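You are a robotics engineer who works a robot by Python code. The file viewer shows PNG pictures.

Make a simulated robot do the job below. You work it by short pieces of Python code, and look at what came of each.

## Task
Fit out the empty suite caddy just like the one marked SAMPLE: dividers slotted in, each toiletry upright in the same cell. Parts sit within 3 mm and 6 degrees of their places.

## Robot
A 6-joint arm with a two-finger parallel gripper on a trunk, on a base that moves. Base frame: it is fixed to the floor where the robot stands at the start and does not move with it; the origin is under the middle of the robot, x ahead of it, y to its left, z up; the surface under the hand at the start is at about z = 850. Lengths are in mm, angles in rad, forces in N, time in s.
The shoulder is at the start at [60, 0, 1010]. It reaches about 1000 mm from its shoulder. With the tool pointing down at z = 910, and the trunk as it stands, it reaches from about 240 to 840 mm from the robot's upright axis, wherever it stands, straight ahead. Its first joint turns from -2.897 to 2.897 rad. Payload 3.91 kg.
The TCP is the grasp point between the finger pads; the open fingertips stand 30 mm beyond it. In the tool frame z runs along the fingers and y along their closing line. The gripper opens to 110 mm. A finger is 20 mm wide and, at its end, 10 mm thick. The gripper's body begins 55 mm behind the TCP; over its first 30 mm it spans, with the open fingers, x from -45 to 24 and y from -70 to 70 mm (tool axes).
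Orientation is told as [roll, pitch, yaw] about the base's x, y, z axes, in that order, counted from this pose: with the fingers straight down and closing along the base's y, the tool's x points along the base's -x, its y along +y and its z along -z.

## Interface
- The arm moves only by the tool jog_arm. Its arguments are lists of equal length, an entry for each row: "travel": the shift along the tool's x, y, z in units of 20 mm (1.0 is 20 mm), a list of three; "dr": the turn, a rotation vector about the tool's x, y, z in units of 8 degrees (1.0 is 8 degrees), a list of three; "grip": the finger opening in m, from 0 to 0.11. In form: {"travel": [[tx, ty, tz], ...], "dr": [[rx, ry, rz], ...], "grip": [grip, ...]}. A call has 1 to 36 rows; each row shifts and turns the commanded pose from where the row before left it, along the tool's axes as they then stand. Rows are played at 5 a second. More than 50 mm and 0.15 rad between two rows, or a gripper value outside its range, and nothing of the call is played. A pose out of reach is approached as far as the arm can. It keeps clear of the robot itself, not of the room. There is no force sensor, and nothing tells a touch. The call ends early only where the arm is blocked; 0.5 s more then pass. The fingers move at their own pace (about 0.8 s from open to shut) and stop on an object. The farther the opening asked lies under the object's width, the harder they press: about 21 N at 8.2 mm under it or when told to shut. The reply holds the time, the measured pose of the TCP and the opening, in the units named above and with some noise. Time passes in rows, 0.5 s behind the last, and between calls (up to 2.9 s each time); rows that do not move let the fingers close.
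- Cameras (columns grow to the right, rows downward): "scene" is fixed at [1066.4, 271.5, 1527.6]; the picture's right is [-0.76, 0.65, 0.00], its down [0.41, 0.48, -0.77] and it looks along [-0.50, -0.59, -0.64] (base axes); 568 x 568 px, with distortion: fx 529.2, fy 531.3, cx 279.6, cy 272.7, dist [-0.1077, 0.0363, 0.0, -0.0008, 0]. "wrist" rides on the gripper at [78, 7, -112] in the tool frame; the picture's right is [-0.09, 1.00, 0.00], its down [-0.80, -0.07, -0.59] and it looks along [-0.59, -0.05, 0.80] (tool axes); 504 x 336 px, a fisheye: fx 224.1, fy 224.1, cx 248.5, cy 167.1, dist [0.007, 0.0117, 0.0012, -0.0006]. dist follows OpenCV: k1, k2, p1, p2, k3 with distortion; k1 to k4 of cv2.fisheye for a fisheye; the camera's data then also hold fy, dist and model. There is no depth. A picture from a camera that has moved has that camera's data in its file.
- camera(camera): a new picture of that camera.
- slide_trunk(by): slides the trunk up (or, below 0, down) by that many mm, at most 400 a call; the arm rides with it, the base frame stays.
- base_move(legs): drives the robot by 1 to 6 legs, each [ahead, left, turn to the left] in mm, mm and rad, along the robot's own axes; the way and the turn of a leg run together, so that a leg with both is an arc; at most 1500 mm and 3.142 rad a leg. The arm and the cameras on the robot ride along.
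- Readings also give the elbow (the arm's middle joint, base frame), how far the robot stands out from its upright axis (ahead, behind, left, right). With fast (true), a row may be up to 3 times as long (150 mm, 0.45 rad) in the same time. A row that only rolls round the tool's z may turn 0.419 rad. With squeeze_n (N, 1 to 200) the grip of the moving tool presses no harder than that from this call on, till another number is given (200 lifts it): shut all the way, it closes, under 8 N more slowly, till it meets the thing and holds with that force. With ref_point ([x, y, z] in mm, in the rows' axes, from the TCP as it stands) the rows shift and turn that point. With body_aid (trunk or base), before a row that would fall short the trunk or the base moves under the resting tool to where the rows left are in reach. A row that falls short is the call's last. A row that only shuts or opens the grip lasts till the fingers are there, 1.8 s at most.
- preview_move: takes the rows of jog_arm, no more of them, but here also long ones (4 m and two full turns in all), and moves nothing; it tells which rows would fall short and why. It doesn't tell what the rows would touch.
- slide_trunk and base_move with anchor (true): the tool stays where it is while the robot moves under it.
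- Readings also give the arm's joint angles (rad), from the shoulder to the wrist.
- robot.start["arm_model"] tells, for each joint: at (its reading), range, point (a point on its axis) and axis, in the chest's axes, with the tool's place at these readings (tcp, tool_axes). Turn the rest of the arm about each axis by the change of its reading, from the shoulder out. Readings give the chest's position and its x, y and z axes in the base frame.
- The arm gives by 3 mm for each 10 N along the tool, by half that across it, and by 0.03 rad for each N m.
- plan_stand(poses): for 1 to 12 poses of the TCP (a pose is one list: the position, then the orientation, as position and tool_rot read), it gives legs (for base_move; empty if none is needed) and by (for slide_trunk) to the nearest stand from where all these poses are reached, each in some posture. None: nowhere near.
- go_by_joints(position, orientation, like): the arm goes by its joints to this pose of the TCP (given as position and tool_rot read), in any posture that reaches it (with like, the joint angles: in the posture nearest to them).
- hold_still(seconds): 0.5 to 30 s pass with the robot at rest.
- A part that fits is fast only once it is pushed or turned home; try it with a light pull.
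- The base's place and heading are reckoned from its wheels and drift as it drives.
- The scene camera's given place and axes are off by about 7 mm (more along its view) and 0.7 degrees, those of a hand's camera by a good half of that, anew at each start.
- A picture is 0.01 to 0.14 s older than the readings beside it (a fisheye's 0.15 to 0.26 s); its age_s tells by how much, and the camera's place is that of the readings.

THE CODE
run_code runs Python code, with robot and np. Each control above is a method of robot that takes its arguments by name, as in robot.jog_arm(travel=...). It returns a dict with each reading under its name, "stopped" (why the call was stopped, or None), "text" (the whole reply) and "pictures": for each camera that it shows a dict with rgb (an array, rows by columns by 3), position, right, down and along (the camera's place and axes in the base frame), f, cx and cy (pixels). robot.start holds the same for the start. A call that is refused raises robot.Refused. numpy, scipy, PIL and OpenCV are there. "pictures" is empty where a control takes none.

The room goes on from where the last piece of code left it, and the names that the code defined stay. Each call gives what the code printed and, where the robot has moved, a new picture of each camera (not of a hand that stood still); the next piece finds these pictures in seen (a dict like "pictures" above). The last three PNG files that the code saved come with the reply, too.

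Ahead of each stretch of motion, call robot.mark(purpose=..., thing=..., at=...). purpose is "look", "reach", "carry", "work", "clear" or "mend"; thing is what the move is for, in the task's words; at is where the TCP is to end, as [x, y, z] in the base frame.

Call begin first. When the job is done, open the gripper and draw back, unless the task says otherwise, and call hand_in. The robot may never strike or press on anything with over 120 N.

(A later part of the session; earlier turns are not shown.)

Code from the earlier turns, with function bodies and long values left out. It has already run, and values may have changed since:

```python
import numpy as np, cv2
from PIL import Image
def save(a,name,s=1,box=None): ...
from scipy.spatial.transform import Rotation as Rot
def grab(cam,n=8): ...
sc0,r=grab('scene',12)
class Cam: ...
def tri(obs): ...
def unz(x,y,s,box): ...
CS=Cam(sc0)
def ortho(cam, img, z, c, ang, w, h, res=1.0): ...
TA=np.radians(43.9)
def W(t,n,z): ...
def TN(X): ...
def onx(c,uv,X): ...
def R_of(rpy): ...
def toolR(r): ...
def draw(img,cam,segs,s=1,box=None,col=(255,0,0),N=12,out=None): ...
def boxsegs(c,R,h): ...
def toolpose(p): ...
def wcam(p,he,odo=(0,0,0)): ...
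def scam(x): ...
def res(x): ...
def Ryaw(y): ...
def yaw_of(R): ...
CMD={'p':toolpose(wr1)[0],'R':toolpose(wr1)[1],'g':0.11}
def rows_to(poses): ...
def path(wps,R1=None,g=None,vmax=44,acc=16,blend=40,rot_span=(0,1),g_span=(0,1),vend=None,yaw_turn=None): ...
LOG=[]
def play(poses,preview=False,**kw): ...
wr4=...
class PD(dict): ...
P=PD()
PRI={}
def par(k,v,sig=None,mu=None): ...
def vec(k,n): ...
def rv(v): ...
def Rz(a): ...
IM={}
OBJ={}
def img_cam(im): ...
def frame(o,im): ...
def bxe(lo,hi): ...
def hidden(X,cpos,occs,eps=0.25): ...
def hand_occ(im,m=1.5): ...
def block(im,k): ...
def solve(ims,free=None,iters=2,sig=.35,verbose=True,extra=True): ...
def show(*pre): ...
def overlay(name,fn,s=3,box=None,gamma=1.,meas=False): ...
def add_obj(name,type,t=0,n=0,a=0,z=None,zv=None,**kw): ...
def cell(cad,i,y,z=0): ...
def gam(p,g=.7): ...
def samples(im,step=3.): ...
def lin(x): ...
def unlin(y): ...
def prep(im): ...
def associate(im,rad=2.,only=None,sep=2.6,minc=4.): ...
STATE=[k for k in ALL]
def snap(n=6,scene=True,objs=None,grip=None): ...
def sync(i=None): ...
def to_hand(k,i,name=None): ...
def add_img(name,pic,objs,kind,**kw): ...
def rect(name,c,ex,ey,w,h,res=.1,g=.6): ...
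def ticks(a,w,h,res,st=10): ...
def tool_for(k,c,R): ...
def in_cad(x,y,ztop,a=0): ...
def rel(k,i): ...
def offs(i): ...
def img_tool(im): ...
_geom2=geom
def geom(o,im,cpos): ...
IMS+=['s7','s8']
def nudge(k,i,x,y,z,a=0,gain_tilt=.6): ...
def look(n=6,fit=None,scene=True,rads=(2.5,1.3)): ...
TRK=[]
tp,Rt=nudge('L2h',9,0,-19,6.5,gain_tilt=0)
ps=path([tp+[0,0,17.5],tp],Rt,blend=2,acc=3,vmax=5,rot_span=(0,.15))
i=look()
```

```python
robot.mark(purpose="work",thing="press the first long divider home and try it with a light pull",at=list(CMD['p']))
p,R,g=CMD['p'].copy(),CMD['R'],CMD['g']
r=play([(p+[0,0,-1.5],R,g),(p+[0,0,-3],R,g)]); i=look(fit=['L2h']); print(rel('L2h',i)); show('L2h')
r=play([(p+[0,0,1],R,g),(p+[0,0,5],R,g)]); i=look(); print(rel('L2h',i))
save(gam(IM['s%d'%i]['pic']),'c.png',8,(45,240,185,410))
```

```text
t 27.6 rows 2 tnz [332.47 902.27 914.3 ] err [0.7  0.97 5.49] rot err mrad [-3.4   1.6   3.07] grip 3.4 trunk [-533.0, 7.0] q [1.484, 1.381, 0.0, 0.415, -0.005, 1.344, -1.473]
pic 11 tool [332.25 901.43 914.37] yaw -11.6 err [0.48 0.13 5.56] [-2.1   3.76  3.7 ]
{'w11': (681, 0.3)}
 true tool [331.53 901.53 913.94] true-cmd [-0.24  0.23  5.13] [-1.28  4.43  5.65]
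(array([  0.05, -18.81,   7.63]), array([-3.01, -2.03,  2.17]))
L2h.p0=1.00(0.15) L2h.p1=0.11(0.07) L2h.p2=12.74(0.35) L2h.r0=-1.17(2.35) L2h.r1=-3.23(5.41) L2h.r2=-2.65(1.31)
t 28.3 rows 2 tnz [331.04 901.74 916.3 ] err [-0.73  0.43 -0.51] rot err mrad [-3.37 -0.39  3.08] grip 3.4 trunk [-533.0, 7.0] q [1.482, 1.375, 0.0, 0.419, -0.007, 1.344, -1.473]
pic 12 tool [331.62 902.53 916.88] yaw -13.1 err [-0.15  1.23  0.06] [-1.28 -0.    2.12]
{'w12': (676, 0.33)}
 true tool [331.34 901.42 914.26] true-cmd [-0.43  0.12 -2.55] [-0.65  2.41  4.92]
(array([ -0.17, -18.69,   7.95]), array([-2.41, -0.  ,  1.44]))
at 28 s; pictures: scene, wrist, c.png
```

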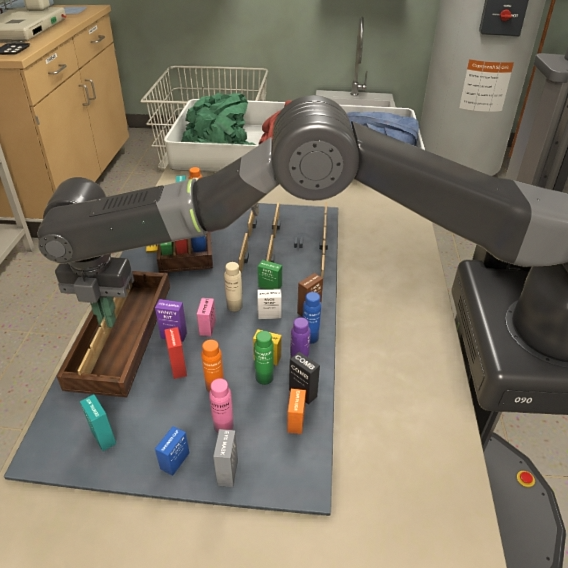

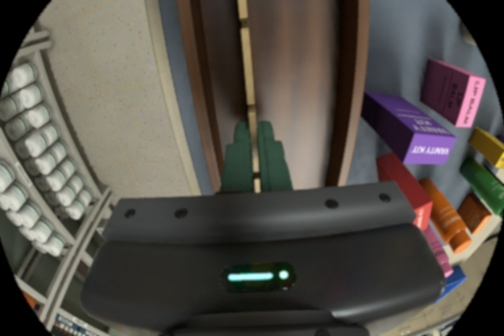

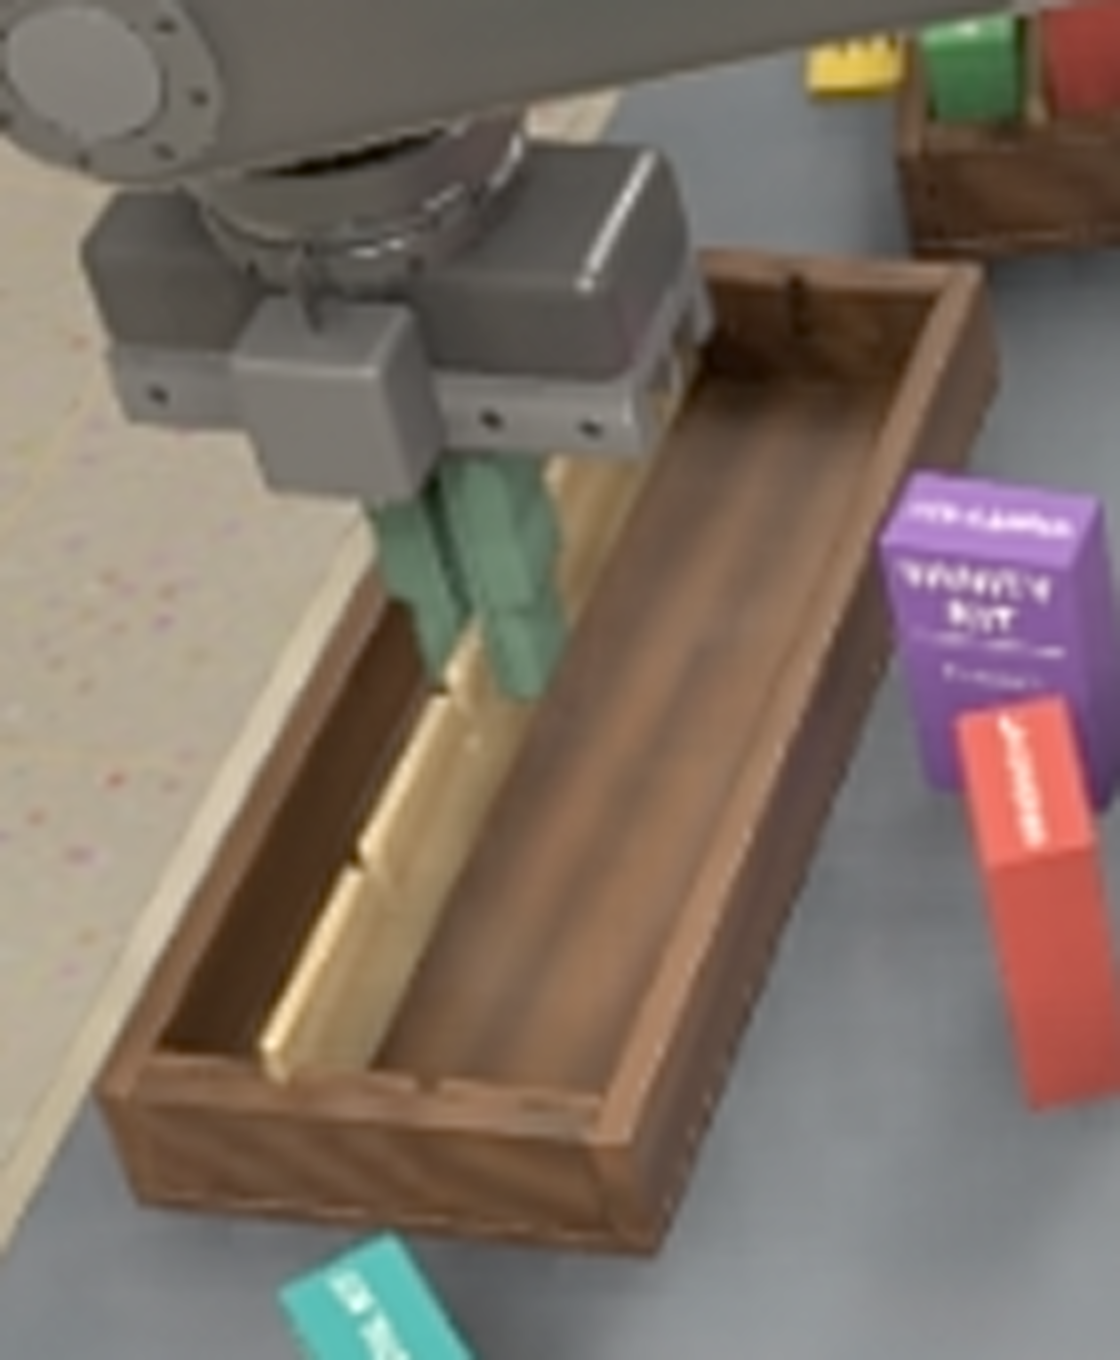

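```python
i=look(); print(rel('L2h',i), IM['w%d'%i]['pic']['age_s'])
c,R=frame(OBJ['smp'],None)
segs=[]
for y in(-19,11): segs+=boxsegs(c+R@np.array([0,y,7.5-11]),R,(126,2,11))[:]
a=draw(gam(sc0),CS if False else img_cam(IM['s4']),segs,14,(150,225,220,275))
b=cv2.resize(gam(sc0)[225:275,150:220],None,fx=14,fy=14,interpolation=cv2.INTER_CUBIC)
Image.fromarray(np.concatenate([a,b],0)).save('a.png')
segs=[]
for y in(-19,11): segs+=[(c+R@np.array([-126,y+2,7.5]),c+R@np.array([126,y+2,7.5]))]
for x in(-75,-25,25,75): segs+=[(c+R@np.array([x,-46,7.5]),c+R@np.array([x,46,7.5])),(c+R@np.array([x,46,0]),c+R@np.array([x,46,7.5]))]
a=draw(gam(wr4,.6),img_cam(IM['w4']),segs,6,(10,10,160,190),N=30); b=cv2.resize(gam(wr4,.6)[10:190,10:160],None,fx=6,fy=6,interpolation=cv2.INTER_CUBIC)
Image.fromarray(np.concatenate([a,b],1)).save('b.png')
```

```text
pic 13 tool [331.62 902.53 916.88] yaw -13.1 err [-0.15  1.23  0.06] [-1.28 -0.    2.12]
{'w13': (682, 0.34)}
 true tool [331.34 901.41 914.25] true-cmd [-0.43  0.11 -2.56] [-0.64  2.5   4.92]
(array([ -0.17, -18.68,   7.95]), array([-2.4 , -0.09,  1.44])) 0.206
at 28 s; pictures: a.png, b.png
```

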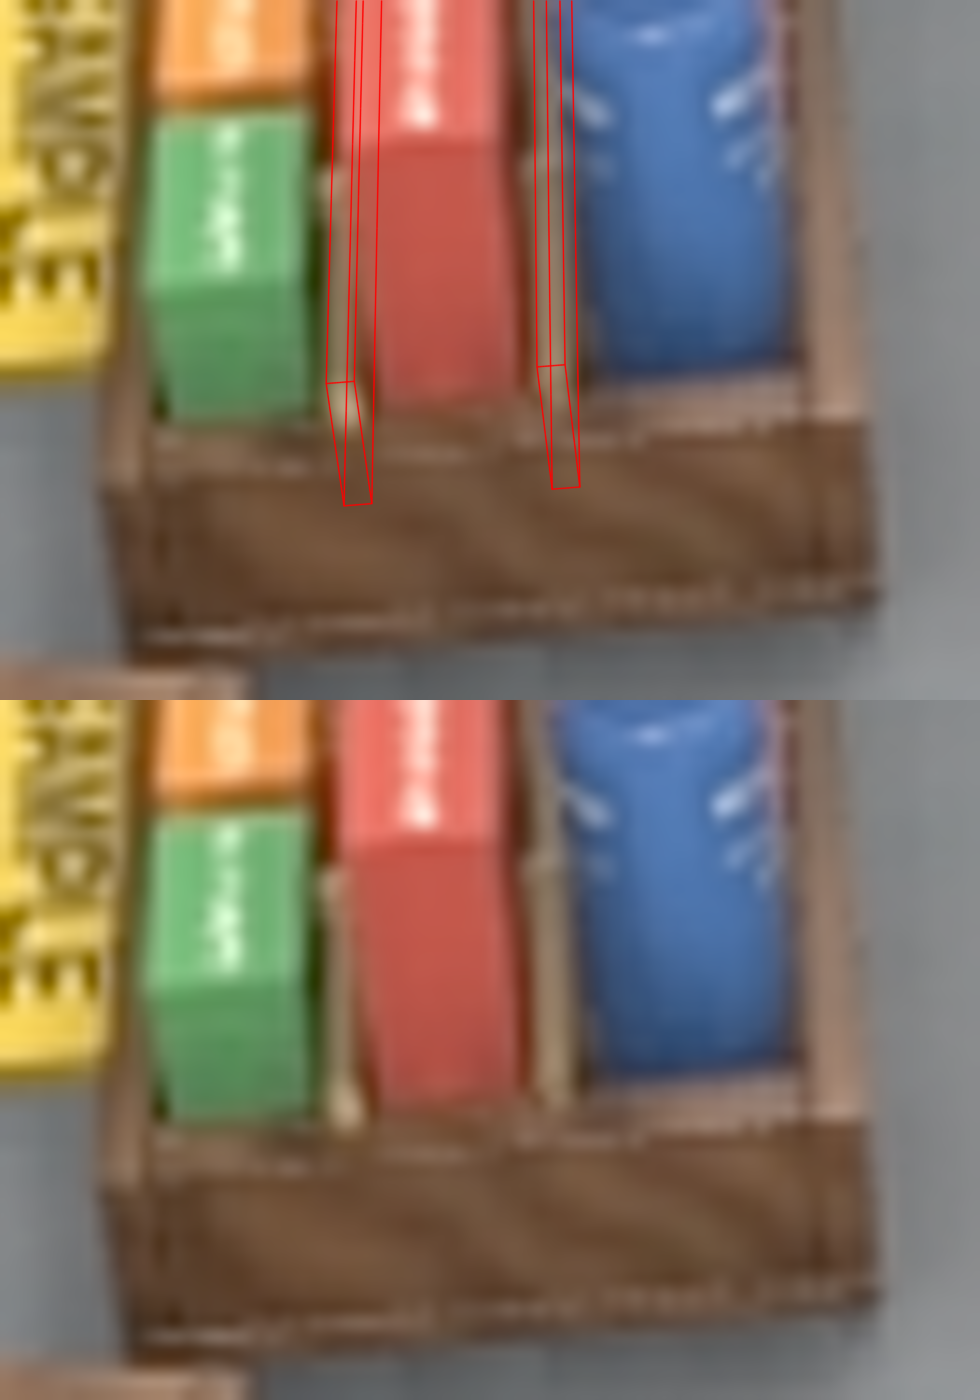

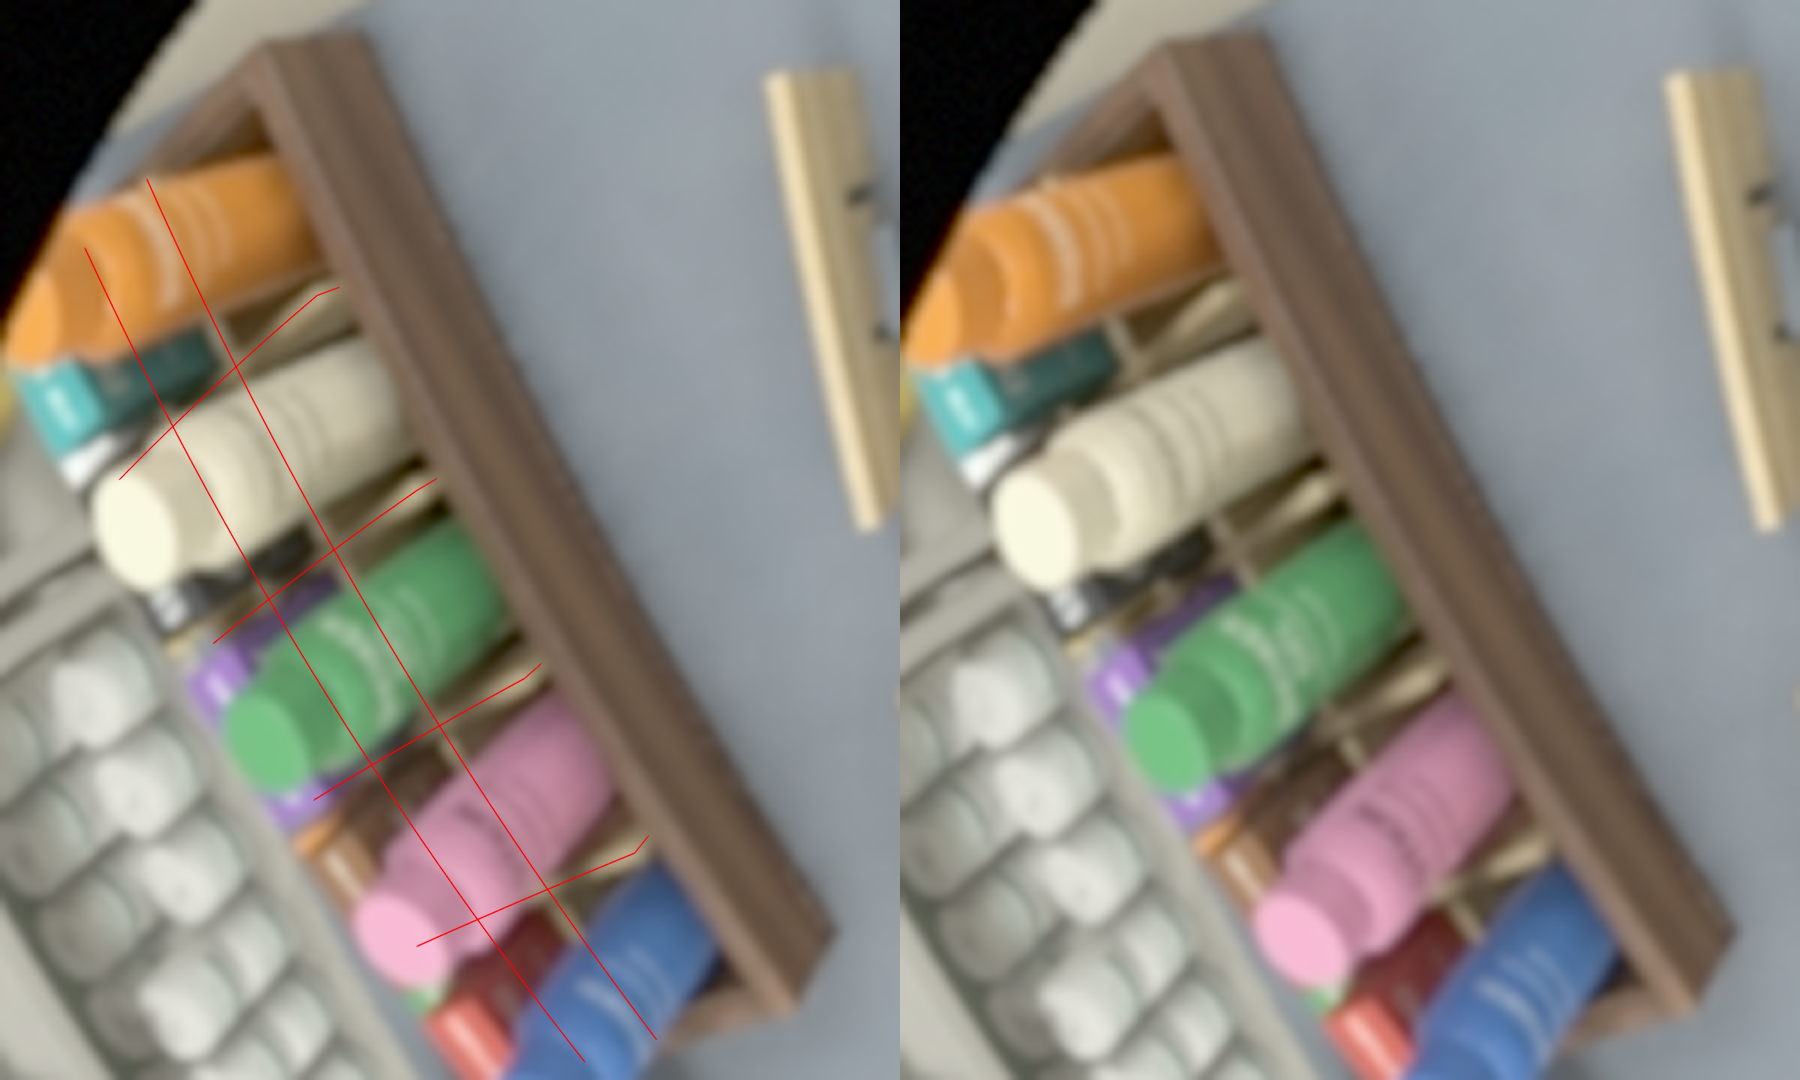

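```python
def rest(ps,n=1): return ps+[ps[-1]]*n
def setg(ps,g): return ps+[(ps[-1][0],ps[-1][1],g)]
def cont(ps,fn):
    """plan a further stretch that starts where the rows ps end"""
    keep=dict(CMD); CMD['p'],CMD['R'],CMD['g']=ps[-1]
    try: return ps+fn()
    finally: CMD.update(keep)
def to_world(k,i,name,z=None,tilt=True):
    c,R=frame(OBJ[k],IM['w%d'%i]); o=OBJ[k]; q=TN(c); a=(np.arctan2(R[1,0],R[0,0])-TA+np.pi)%(2*np.pi)-np.pi
    add_obj(name,o['type'],q[0],q[1],a*1e3,z=z,zv=q[2],dim=o.get('dim'),tilt=tilt and o['type']!='bottle')
    PRI[name+'.t']=(q[0],1.5);PRI[name+'.n']=(q[1],1.5)
    if o['type']!='bottle': PRI[name+'.a']=(a*1e3,30)
    STATE[STATE.index(k)]=name
p,R,g=CMD['p'].copy(),CMD['R'],CMD['g']
robot.mark(purpose="work",thing="seat the first long divider",at=list(p+[0,0,-5]))
r=play(rest([(p+[0,0,-3],R,g),(p+[0,0,-5],R,g)]))
robot.mark(purpose="clear",thing="first long divider",at=list(CMD['p']))
r=play([(CMD['p'],R,0.02)])
to_world('L2h',11,'L2c')
i=look(fit=['L2c']); print(rel('L2c',i))
c,Rd=frame(OBJ['L1'],None); tgt=c+[0,0,13]-W(.5,.3,.3)
ps=path([CMD['p']*[1,1,0]+[0,0,1012],tgt*[1,1,0]+[0,0,1012],tgt],Ryaw(TA+P['L1.a']*1e-3),blend=[50,70],rot_span=(.2,.8),acc=12)
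ps=setg(rest(ps),0.)
print([TN(p[0]).round(0).tolist() for p in ps])
overlay('w%d'%i,'a.png',4,(80,0,430,210))
```

```text
t 29.0 rows 3 tnz [330.9  901.31 913.8 ] err [-0.88  0.01  1.99] rot err mrad [ 0.63 -0.34  4.05] grip 3.4 trunk [-533.0, 7.0] q [1.482, 1.384, 0.0, 0.408, -0.005, 1.349, -1.473]
t 29.8 rows 1 tnz [331.77 902.43 911.1 ] err [-0.01  1.13 -0.71] rot err mrad [0.58 2.66 1.05] grip 20.3 trunk [-533.0, 7.0] q [1.484, 1.388, 0.0, 0.407, -0.005, 1.347, -1.471]
pic 14 tool [331.77 903.13 911.36] yaw -14.6 err [ 0.    1.83 -0.45] [0.62 1.34 0.69]
{'w14': (728, 0.29)}
 true tool [331.37 901.82 911.69] true-cmd [-0.4   0.51 -0.12] [1.87 2.95 3.77]
(array([  0.06, -19.39,   7.44]), array([-2.47, -0.55, -1.13]))
[[332.0, 901.0, 917.0], [332.0, 901.0, 934.0], [332.0, 901.0, 962.0], [325.0, 893.0, 998.0], [301.0, 863.0, 1012.0], [275.0, 830.0, 1012.0], [248.0, 797.0, 1012.0], [222.0, 764.0, 1012.0], [195.0, 731.0, 1012.0], [169.0, 699.0, 1012.0], [142.0, 666.0, 1012.0], [116.0, 633.0, 1012.0], [89.0, 600.0, 1012.0], [63.0, 567.0, 1010.0], [40.0, 539.0, 991.0], [32.0, 528.0, 955.0], [31.0, 528.0, 928.0], [31.0, 528.0, 911.0], [31.0, 528.0, 906.0], [31.0, 528.0, 906.0], [31.0, 528.0, 906.0]]
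at 30 s; pictures: scene, wrist, a.png
```

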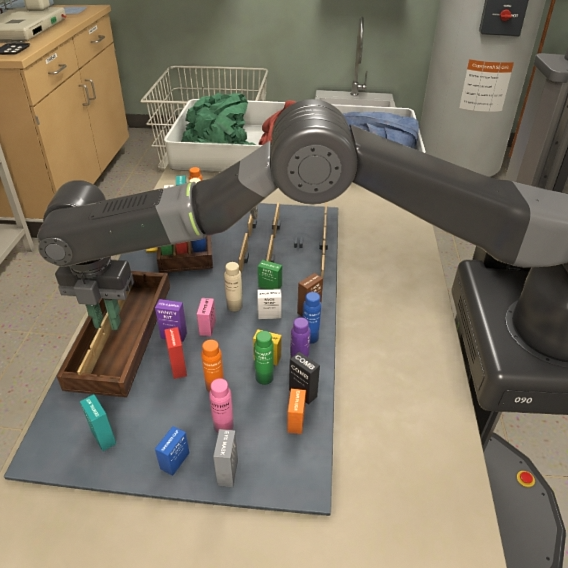

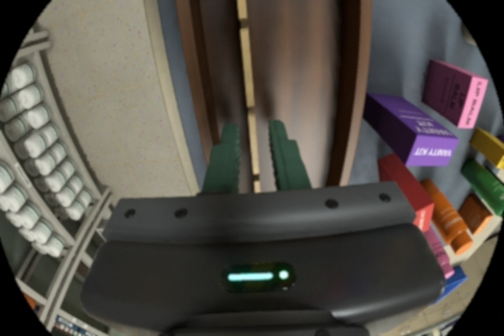

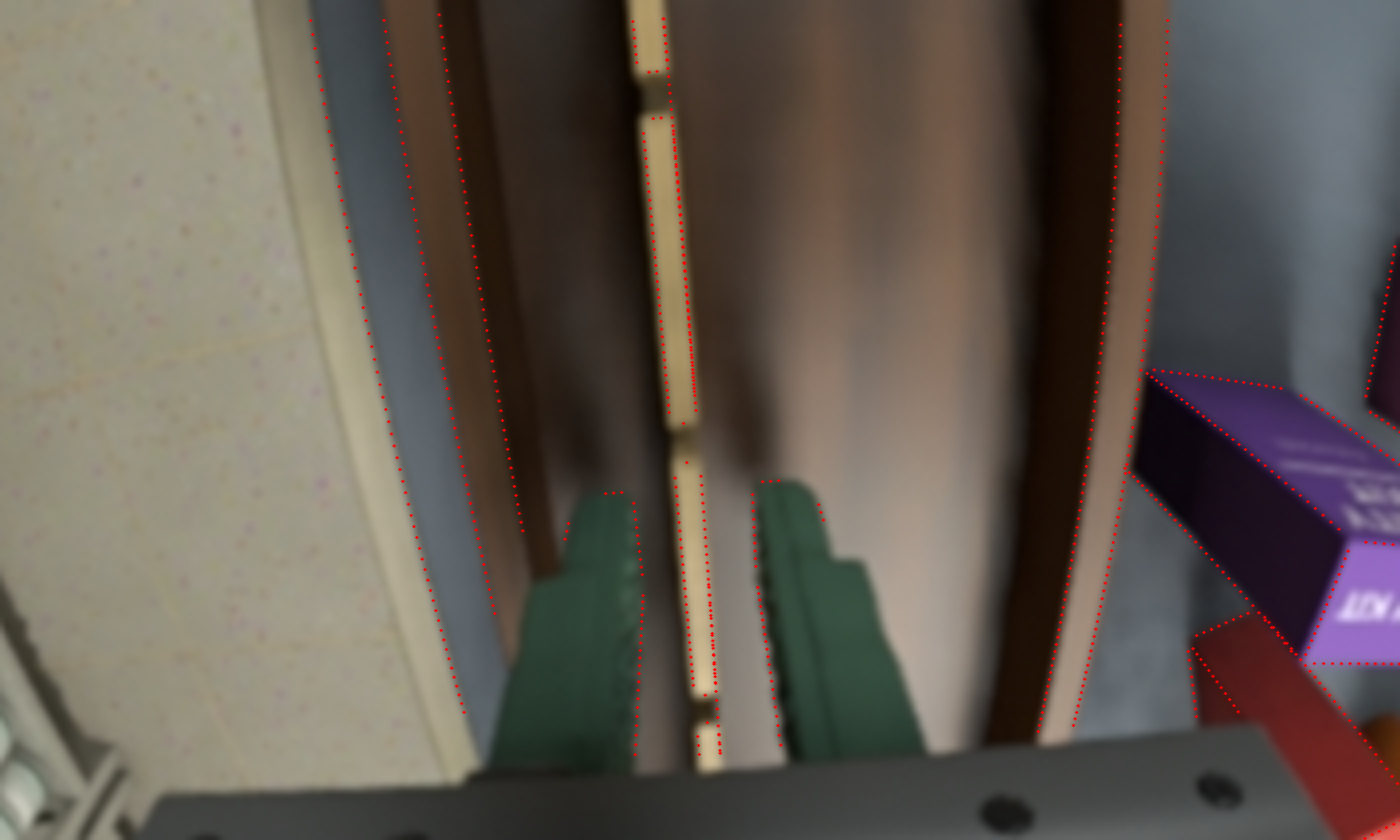

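```python
robot.mark(purpose="reach",thing="second long divider",at=list(tgt))
r=play(ps); i=look()
to_hand('L1',i)
nm='w%d'%i
for rad in(2,1.3):
    associate(IM[nm],rad); solve([nm],free=lambda k:k.startswith(nm+'.') or k.startswith('L1h.'))
show('L1h','L2h',nm)
overlay(nm,'a.png',4,(50,0,400,210))
```

```text
t 34.7 rows 21 tnz [ 29.44 527.53 903.6 ] err [-1.86 -0.22 -1.98] rot err mrad [ 1.03 -1.99  4.6 ] grip 3.6 trunk [-533.0, 7.0] q [2.103, 0.895, 0.0, 1.593, -0.007, 0.651, -2.089]
pic 15 tool [ 30.17 527.99 903.47] yaw -14.6 err [-1.13  0.24 -2.12] [ 0.95 -2.86  2.16]
{'w15': (512, 0.2)}
 true tool [ 30.81 528.48 903.54] true-cmd [-0.49  0.73 -2.05] [-2.2  -3.13  3.97]
{'w15': (532, 0.18)}
{'w15': (535, 0.18)}
L1h.p0=-1.00(0.16) L1h.p1=0.49(0.06) L1h.p2=10.85(0.36) L1h.r0=1.16(2.30) L1h.r1=-2.23(5.42) L1h.r2=-3.34(1.15)
L2h.p0=1.00(0.15) L2h.p1=0.11(0.07) L2h.p2=12.74(0.35) L2h.r0=-1.17(2.35) L2h.r1=-3.23(5.41) L2h.r2=-2.65(1.31)
w15.p0=-0.11(0.22) w15.r0=-1.04(1.09) w15.p1=0.35(0.14) w15.r1=-0.04(0.70) w15.p2=1.16(0.25) w15.r2=1.84(0.76) w15.g=-0.62(0.12)
at 35 s; pictures: scene, wrist, a.png
```

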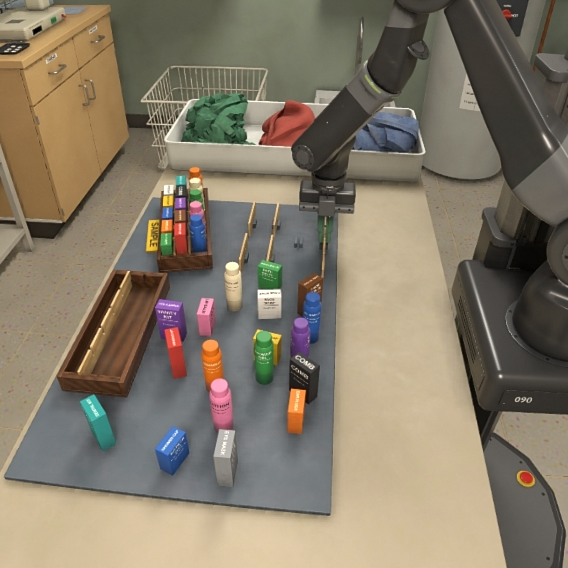

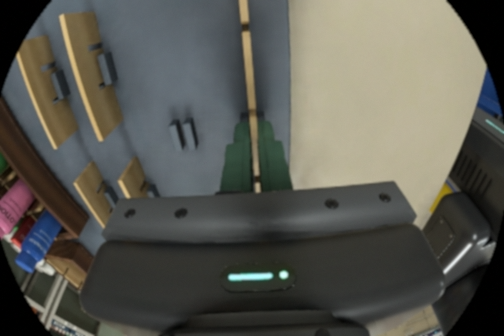

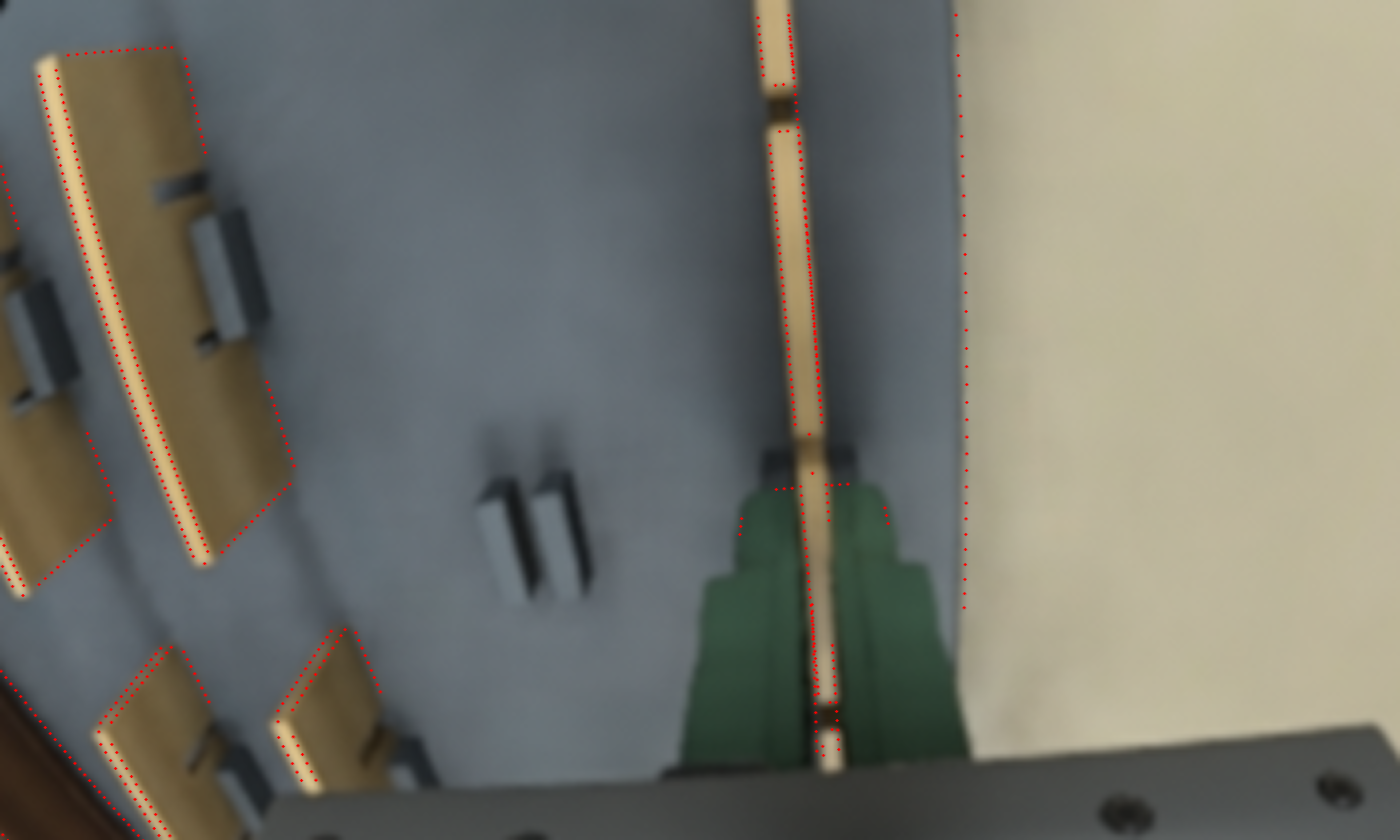

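```python
def lift_move(tgt,Rt,zc,g=None,b0=45,b1=50,rs=(.15,.85),acc=12,yaw_turn=None,g_span=(.2,.7),via=None):
    w=[CMD['p']*[1,1,0]+[0,0,zc]]+(via or [])+[tgt*[1,1,0]+[0,0,zc],tgt]
    return path(w,Rt,g=g,blend=[b0]+[80]*len(via or [])+[b1],rot_span=rs,acc=acc,yaw_turn=yaw_turn,g_span=g_span)
def level(Rt): return Ryaw(yaw_of(Rt))
tp,Rt=tool_for('L1h',*in_cad(0,11,41))
tp=tp-W(-.2,.3,.3); Rt=rv(-W(0,2,3)*1e-3)@level(Rt)
ps=rest(lift_move(tp,Rt,1030,b0=40,b1=50),2)
print([TN(p[0]).round(0).tolist() for p in ps])
robot.mark(purpose="carry",thing="second long divider into its slots",at=list(tp-[0,0,33]))
r=play(ps); i=look(fit=['L1h']); show('L1h'); print(rel('L1h',i))
overlay('w%d'%i,'a.png',4,(80,0,430,210)); overlay('s%d'%i,'c.png',8,(45,240,185,410))
```

```text
[[31.0, 528.0, 911.0], [31.0, 528.0, 927.0], [31.0, 528.0, 954.0], [31.0, 528.0, 992.0], [44.0, 542.0, 1026.0], [71.0, 573.0, 1030.0], [98.0, 605.0, 1030.0], [125.0, 636.0, 1030.0], [153.0, 668.0, 1030.0], [180.0, 699.0, 1030.0], [208.0, 731.0, 1030.0], [235.0, 762.0, 1030.0], [262.0, 794.0, 1030.0], [290.0, 825.0, 1030.0], [316.0, 856.0, 1024.0], [329.0, 871.0, 994.0], [330.0, 872.0, 967.0], [330.0, 872.0, 951.0], [330.0, 872.0, 945.0], [330.0, 872.0, 945.0], [330.0, 872.0, 945.0]]
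t 39.0 rows 21 tnz [330.36 873.32 943.7 ] err [ 0.25  1.52 -1.42] rot err mrad [ 2.04 -0.97  1.88] grip 3.3 trunk [-533.0, 7.0] q [1.48, 1.258, 0.0, 0.599, -0.003, 1.285, -1.47]
pic 16 tool [330.61 873.16 944.07] yaw -14.0 err [ 0.5   1.36 -1.05] [1.73 0.57 0.07]
{'w16': (886, 0.29)}
 true tool [331.48 873.6  943.7 ] true-cmd [ 1.37  1.8  -1.42] [1.88 0.82 3.21]
L1h.p0=-0.87(0.16) L1h.p1=0.12(0.09) L1h.p2=10.74(0.36) L1h.r0=-1.45(2.42) L1h.r1=-2.91(5.38) L1h.r2=-2.23(1.54)
(array([ 1.46,  9.18, 39.39]), array([ 0.43, -1.71,  1.33]))
at 39 s; pictures: scene, wrist, a.png, c.png
```

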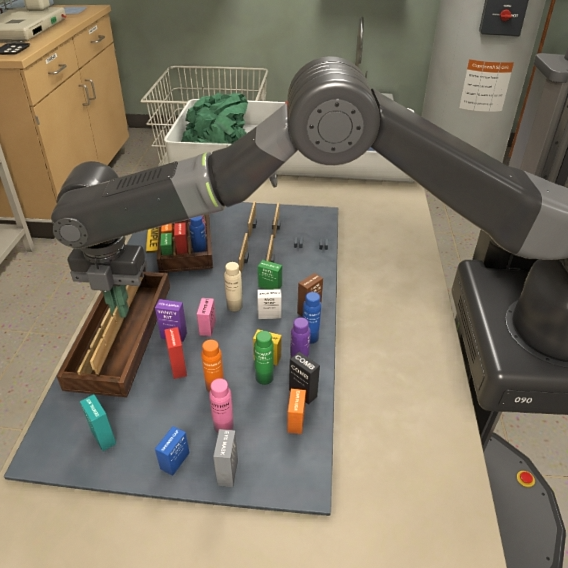

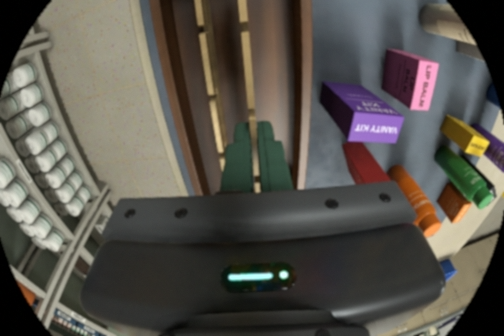

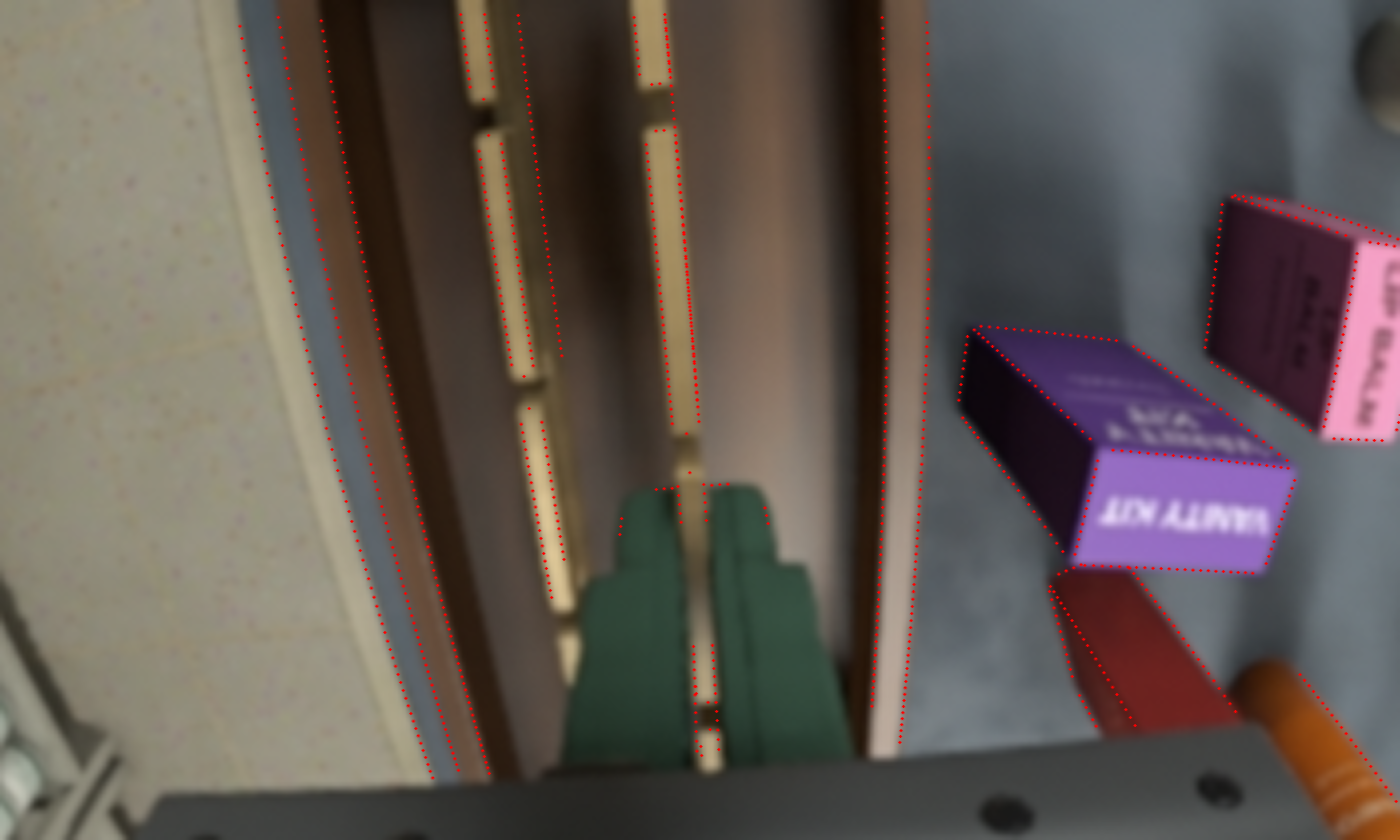

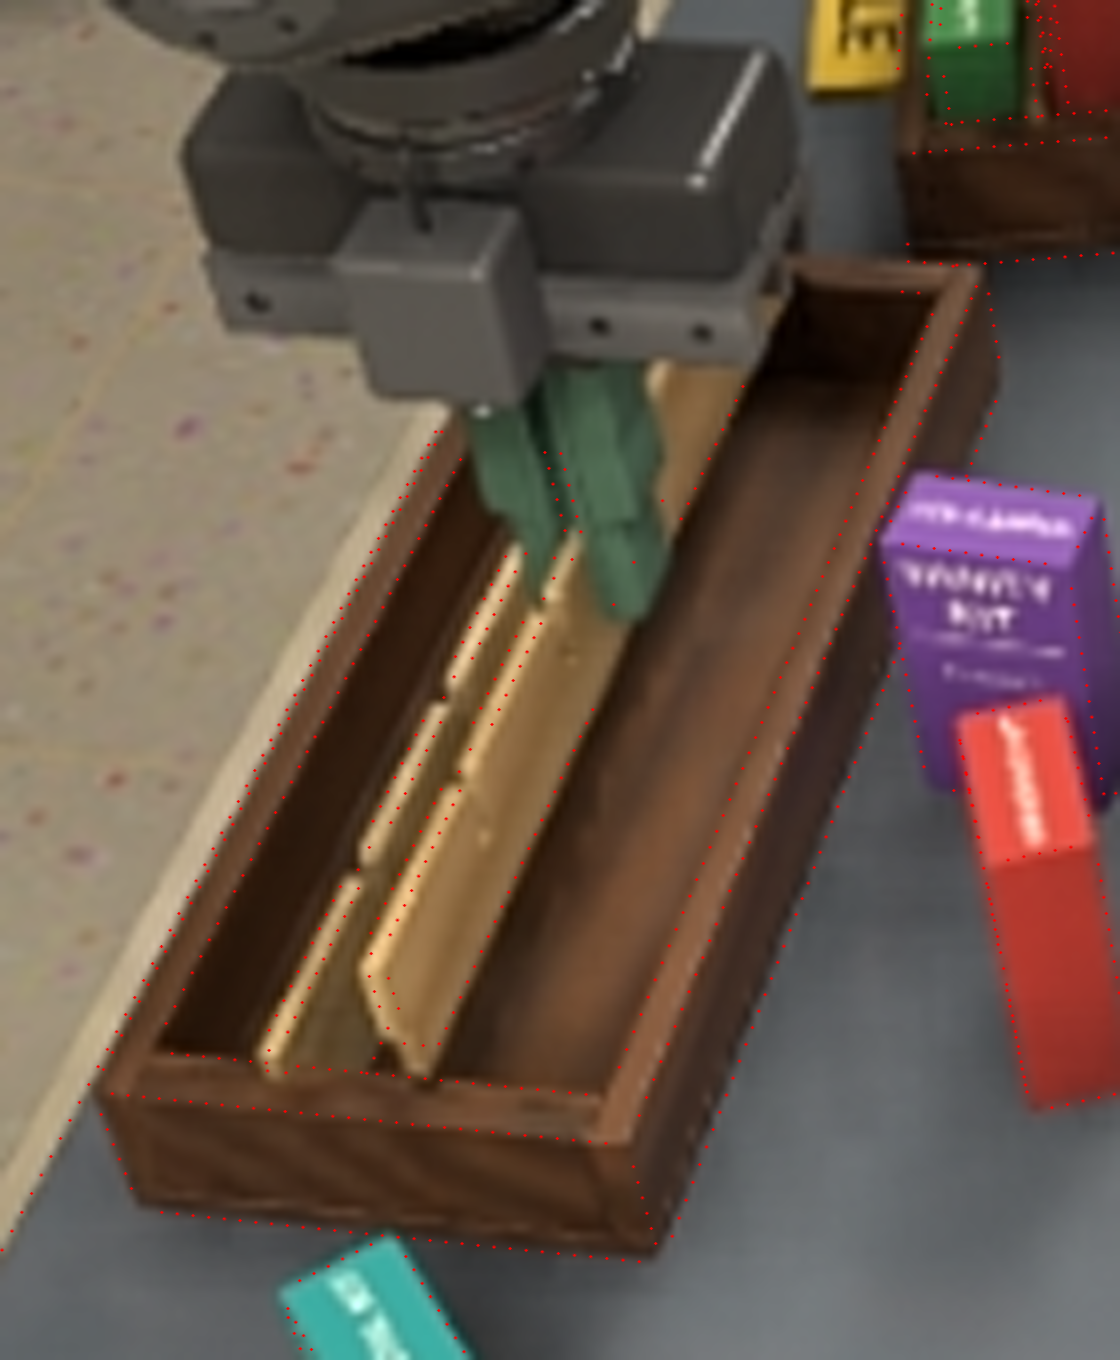

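```python
tp,Rt=nudge('L1h',i,0,11,38.3,gain_tilt=0)
r=play(rest([(tp,Rt,CMD['g'])],2)); i=look(); q,a=rel('L1h',i); print(q,a)
if abs(q[0])<.7 and abs(q[1]-11)<1.5:
    tp,Rt=nudge('L1h',i,0,11,25.5,gain_tilt=0)
    r=play(rest(path([tp+[0,0,11],tp],Rt,blend=2,acc=4,rot_span=(0,.3)),1)); i=look(); print(rel('L1h',i))
overlay('w%d'%i,'a.png',4,(80,0,430,210))
```

```text
t 39.7 rows 3 tnz [329.03 870.37 941.  ] err [ 0.36  0.42 -3.03] rot err mrad [ 2.04 -0.97  3.2 ] grip 3.3 trunk [-533.0, 7.0] q [1.482, 1.253, 0.0, 0.613, -0.003, 1.278, -1.471]
pic 17 tool [329.73 871.7  942.16] yaw -13.2 err [ 1.06  1.74 -1.86] [1.75 0.46 2.18]
{'w17': (884, 0.28)}
 true tool [329.25 871.37 941.77] true-cmd [ 0.58  1.41 -2.26] [2.07 0.96 4.45]
[-0.79 11.38 37.46] [ 0.61 -1.83  1.24]
at 40 s; pictures: scene, wrist, a.png
```

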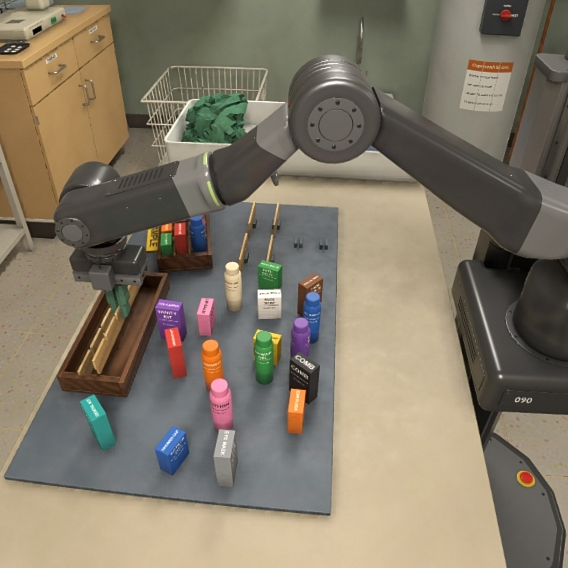

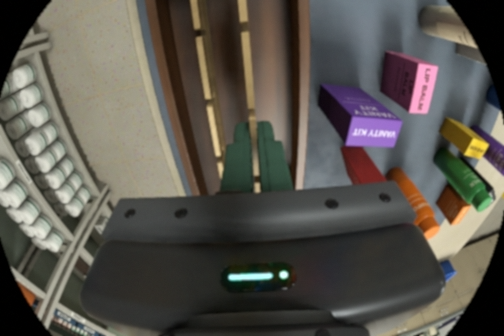

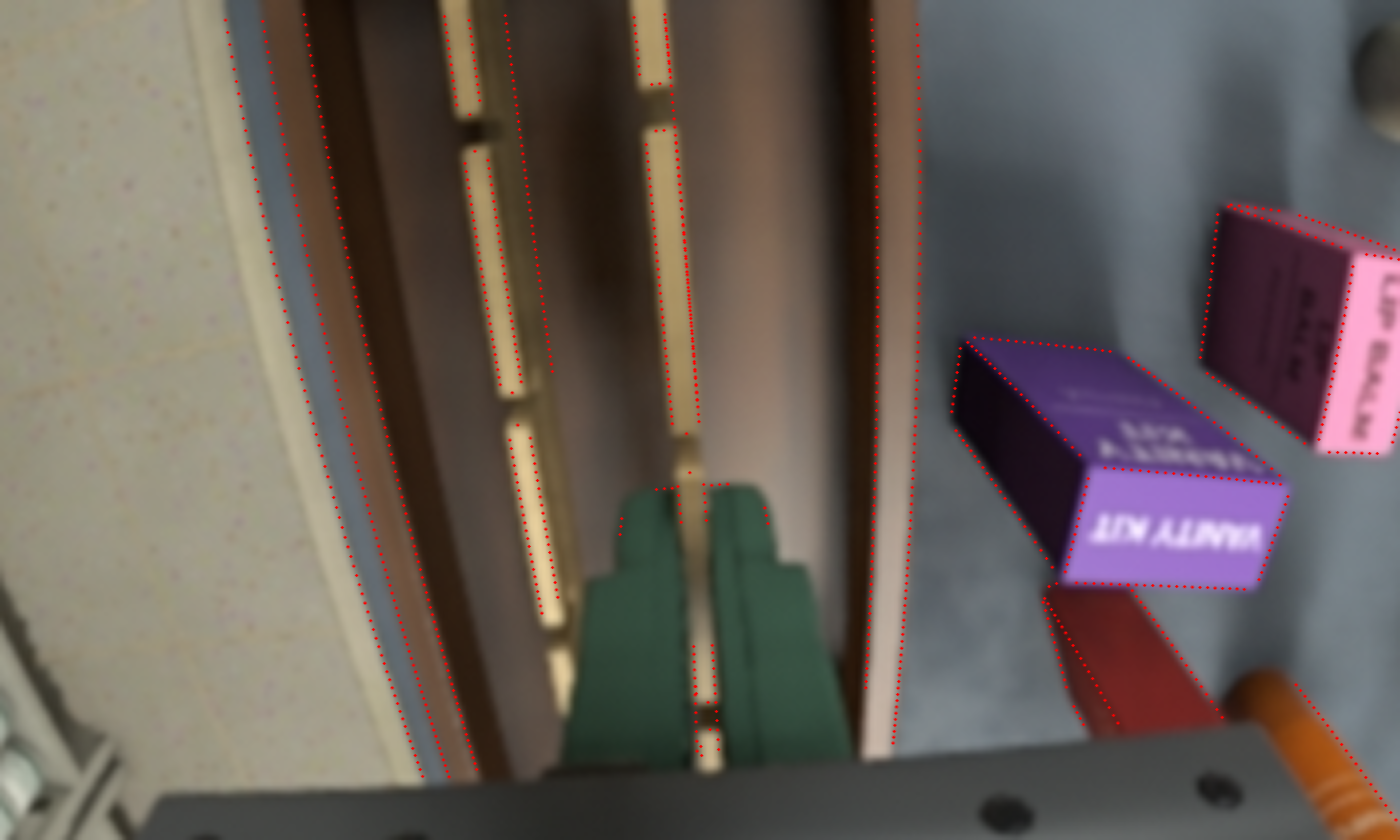

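```python
tp,Rt=nudge('L1h',i,-0.25,11.1,25.5,gain_tilt=0); Rt=CMD['R']
r=play(rest(path([tp],Rt,acc=4),1)); i=look(); q,a=rel('L1h',i); print(q,a)
if abs(q[0])<.85 and abs(q[1]-11)+abs(a[2])*.126<.9:
    tp,_=nudge('L1h',i,q[0]*.6,11+(q[1]-11)*.6,5.5,gain_tilt=0)
    r=play(rest(path([tp],None,acc=3,vmax=5),1)); i=look(fit=['L1h']); print(rel('L1h',i)); show('L1h')
overlay('w%d'%i,'a.png',4,(80,0,430,210)); save(gam(IM['s%d'%i]['pic']),'c.png',8,(45,240,185,410))
```

```text
t 40.8 rows 5 tnz [330.96 871.54 932.  ] err [ 1.75  1.3  -0.07] rot err mrad [ 2.04 -0.97  3.2 ] grip 3.3 trunk [-533.0, 7.0] q [1.482, 1.264, 0.0, 0.621, -0.003, 1.258, -1.471]
pic 18 tool [330.   870.22 932.14] yaw -13.9 err [ 0.79 -0.03  0.07] [0.86 0.03 1.49]
{'w18': (863, 0.29)}
 true tool [329.41 870.36 932.03] true-cmd [ 0.2   0.11 -0.03] [2.43 0.62 4.37]
[-0.65 12.4  27.72] [ 0.96 -1.5   1.16]
at 41 s; pictures: scene, wrist, a.png, c.png
```

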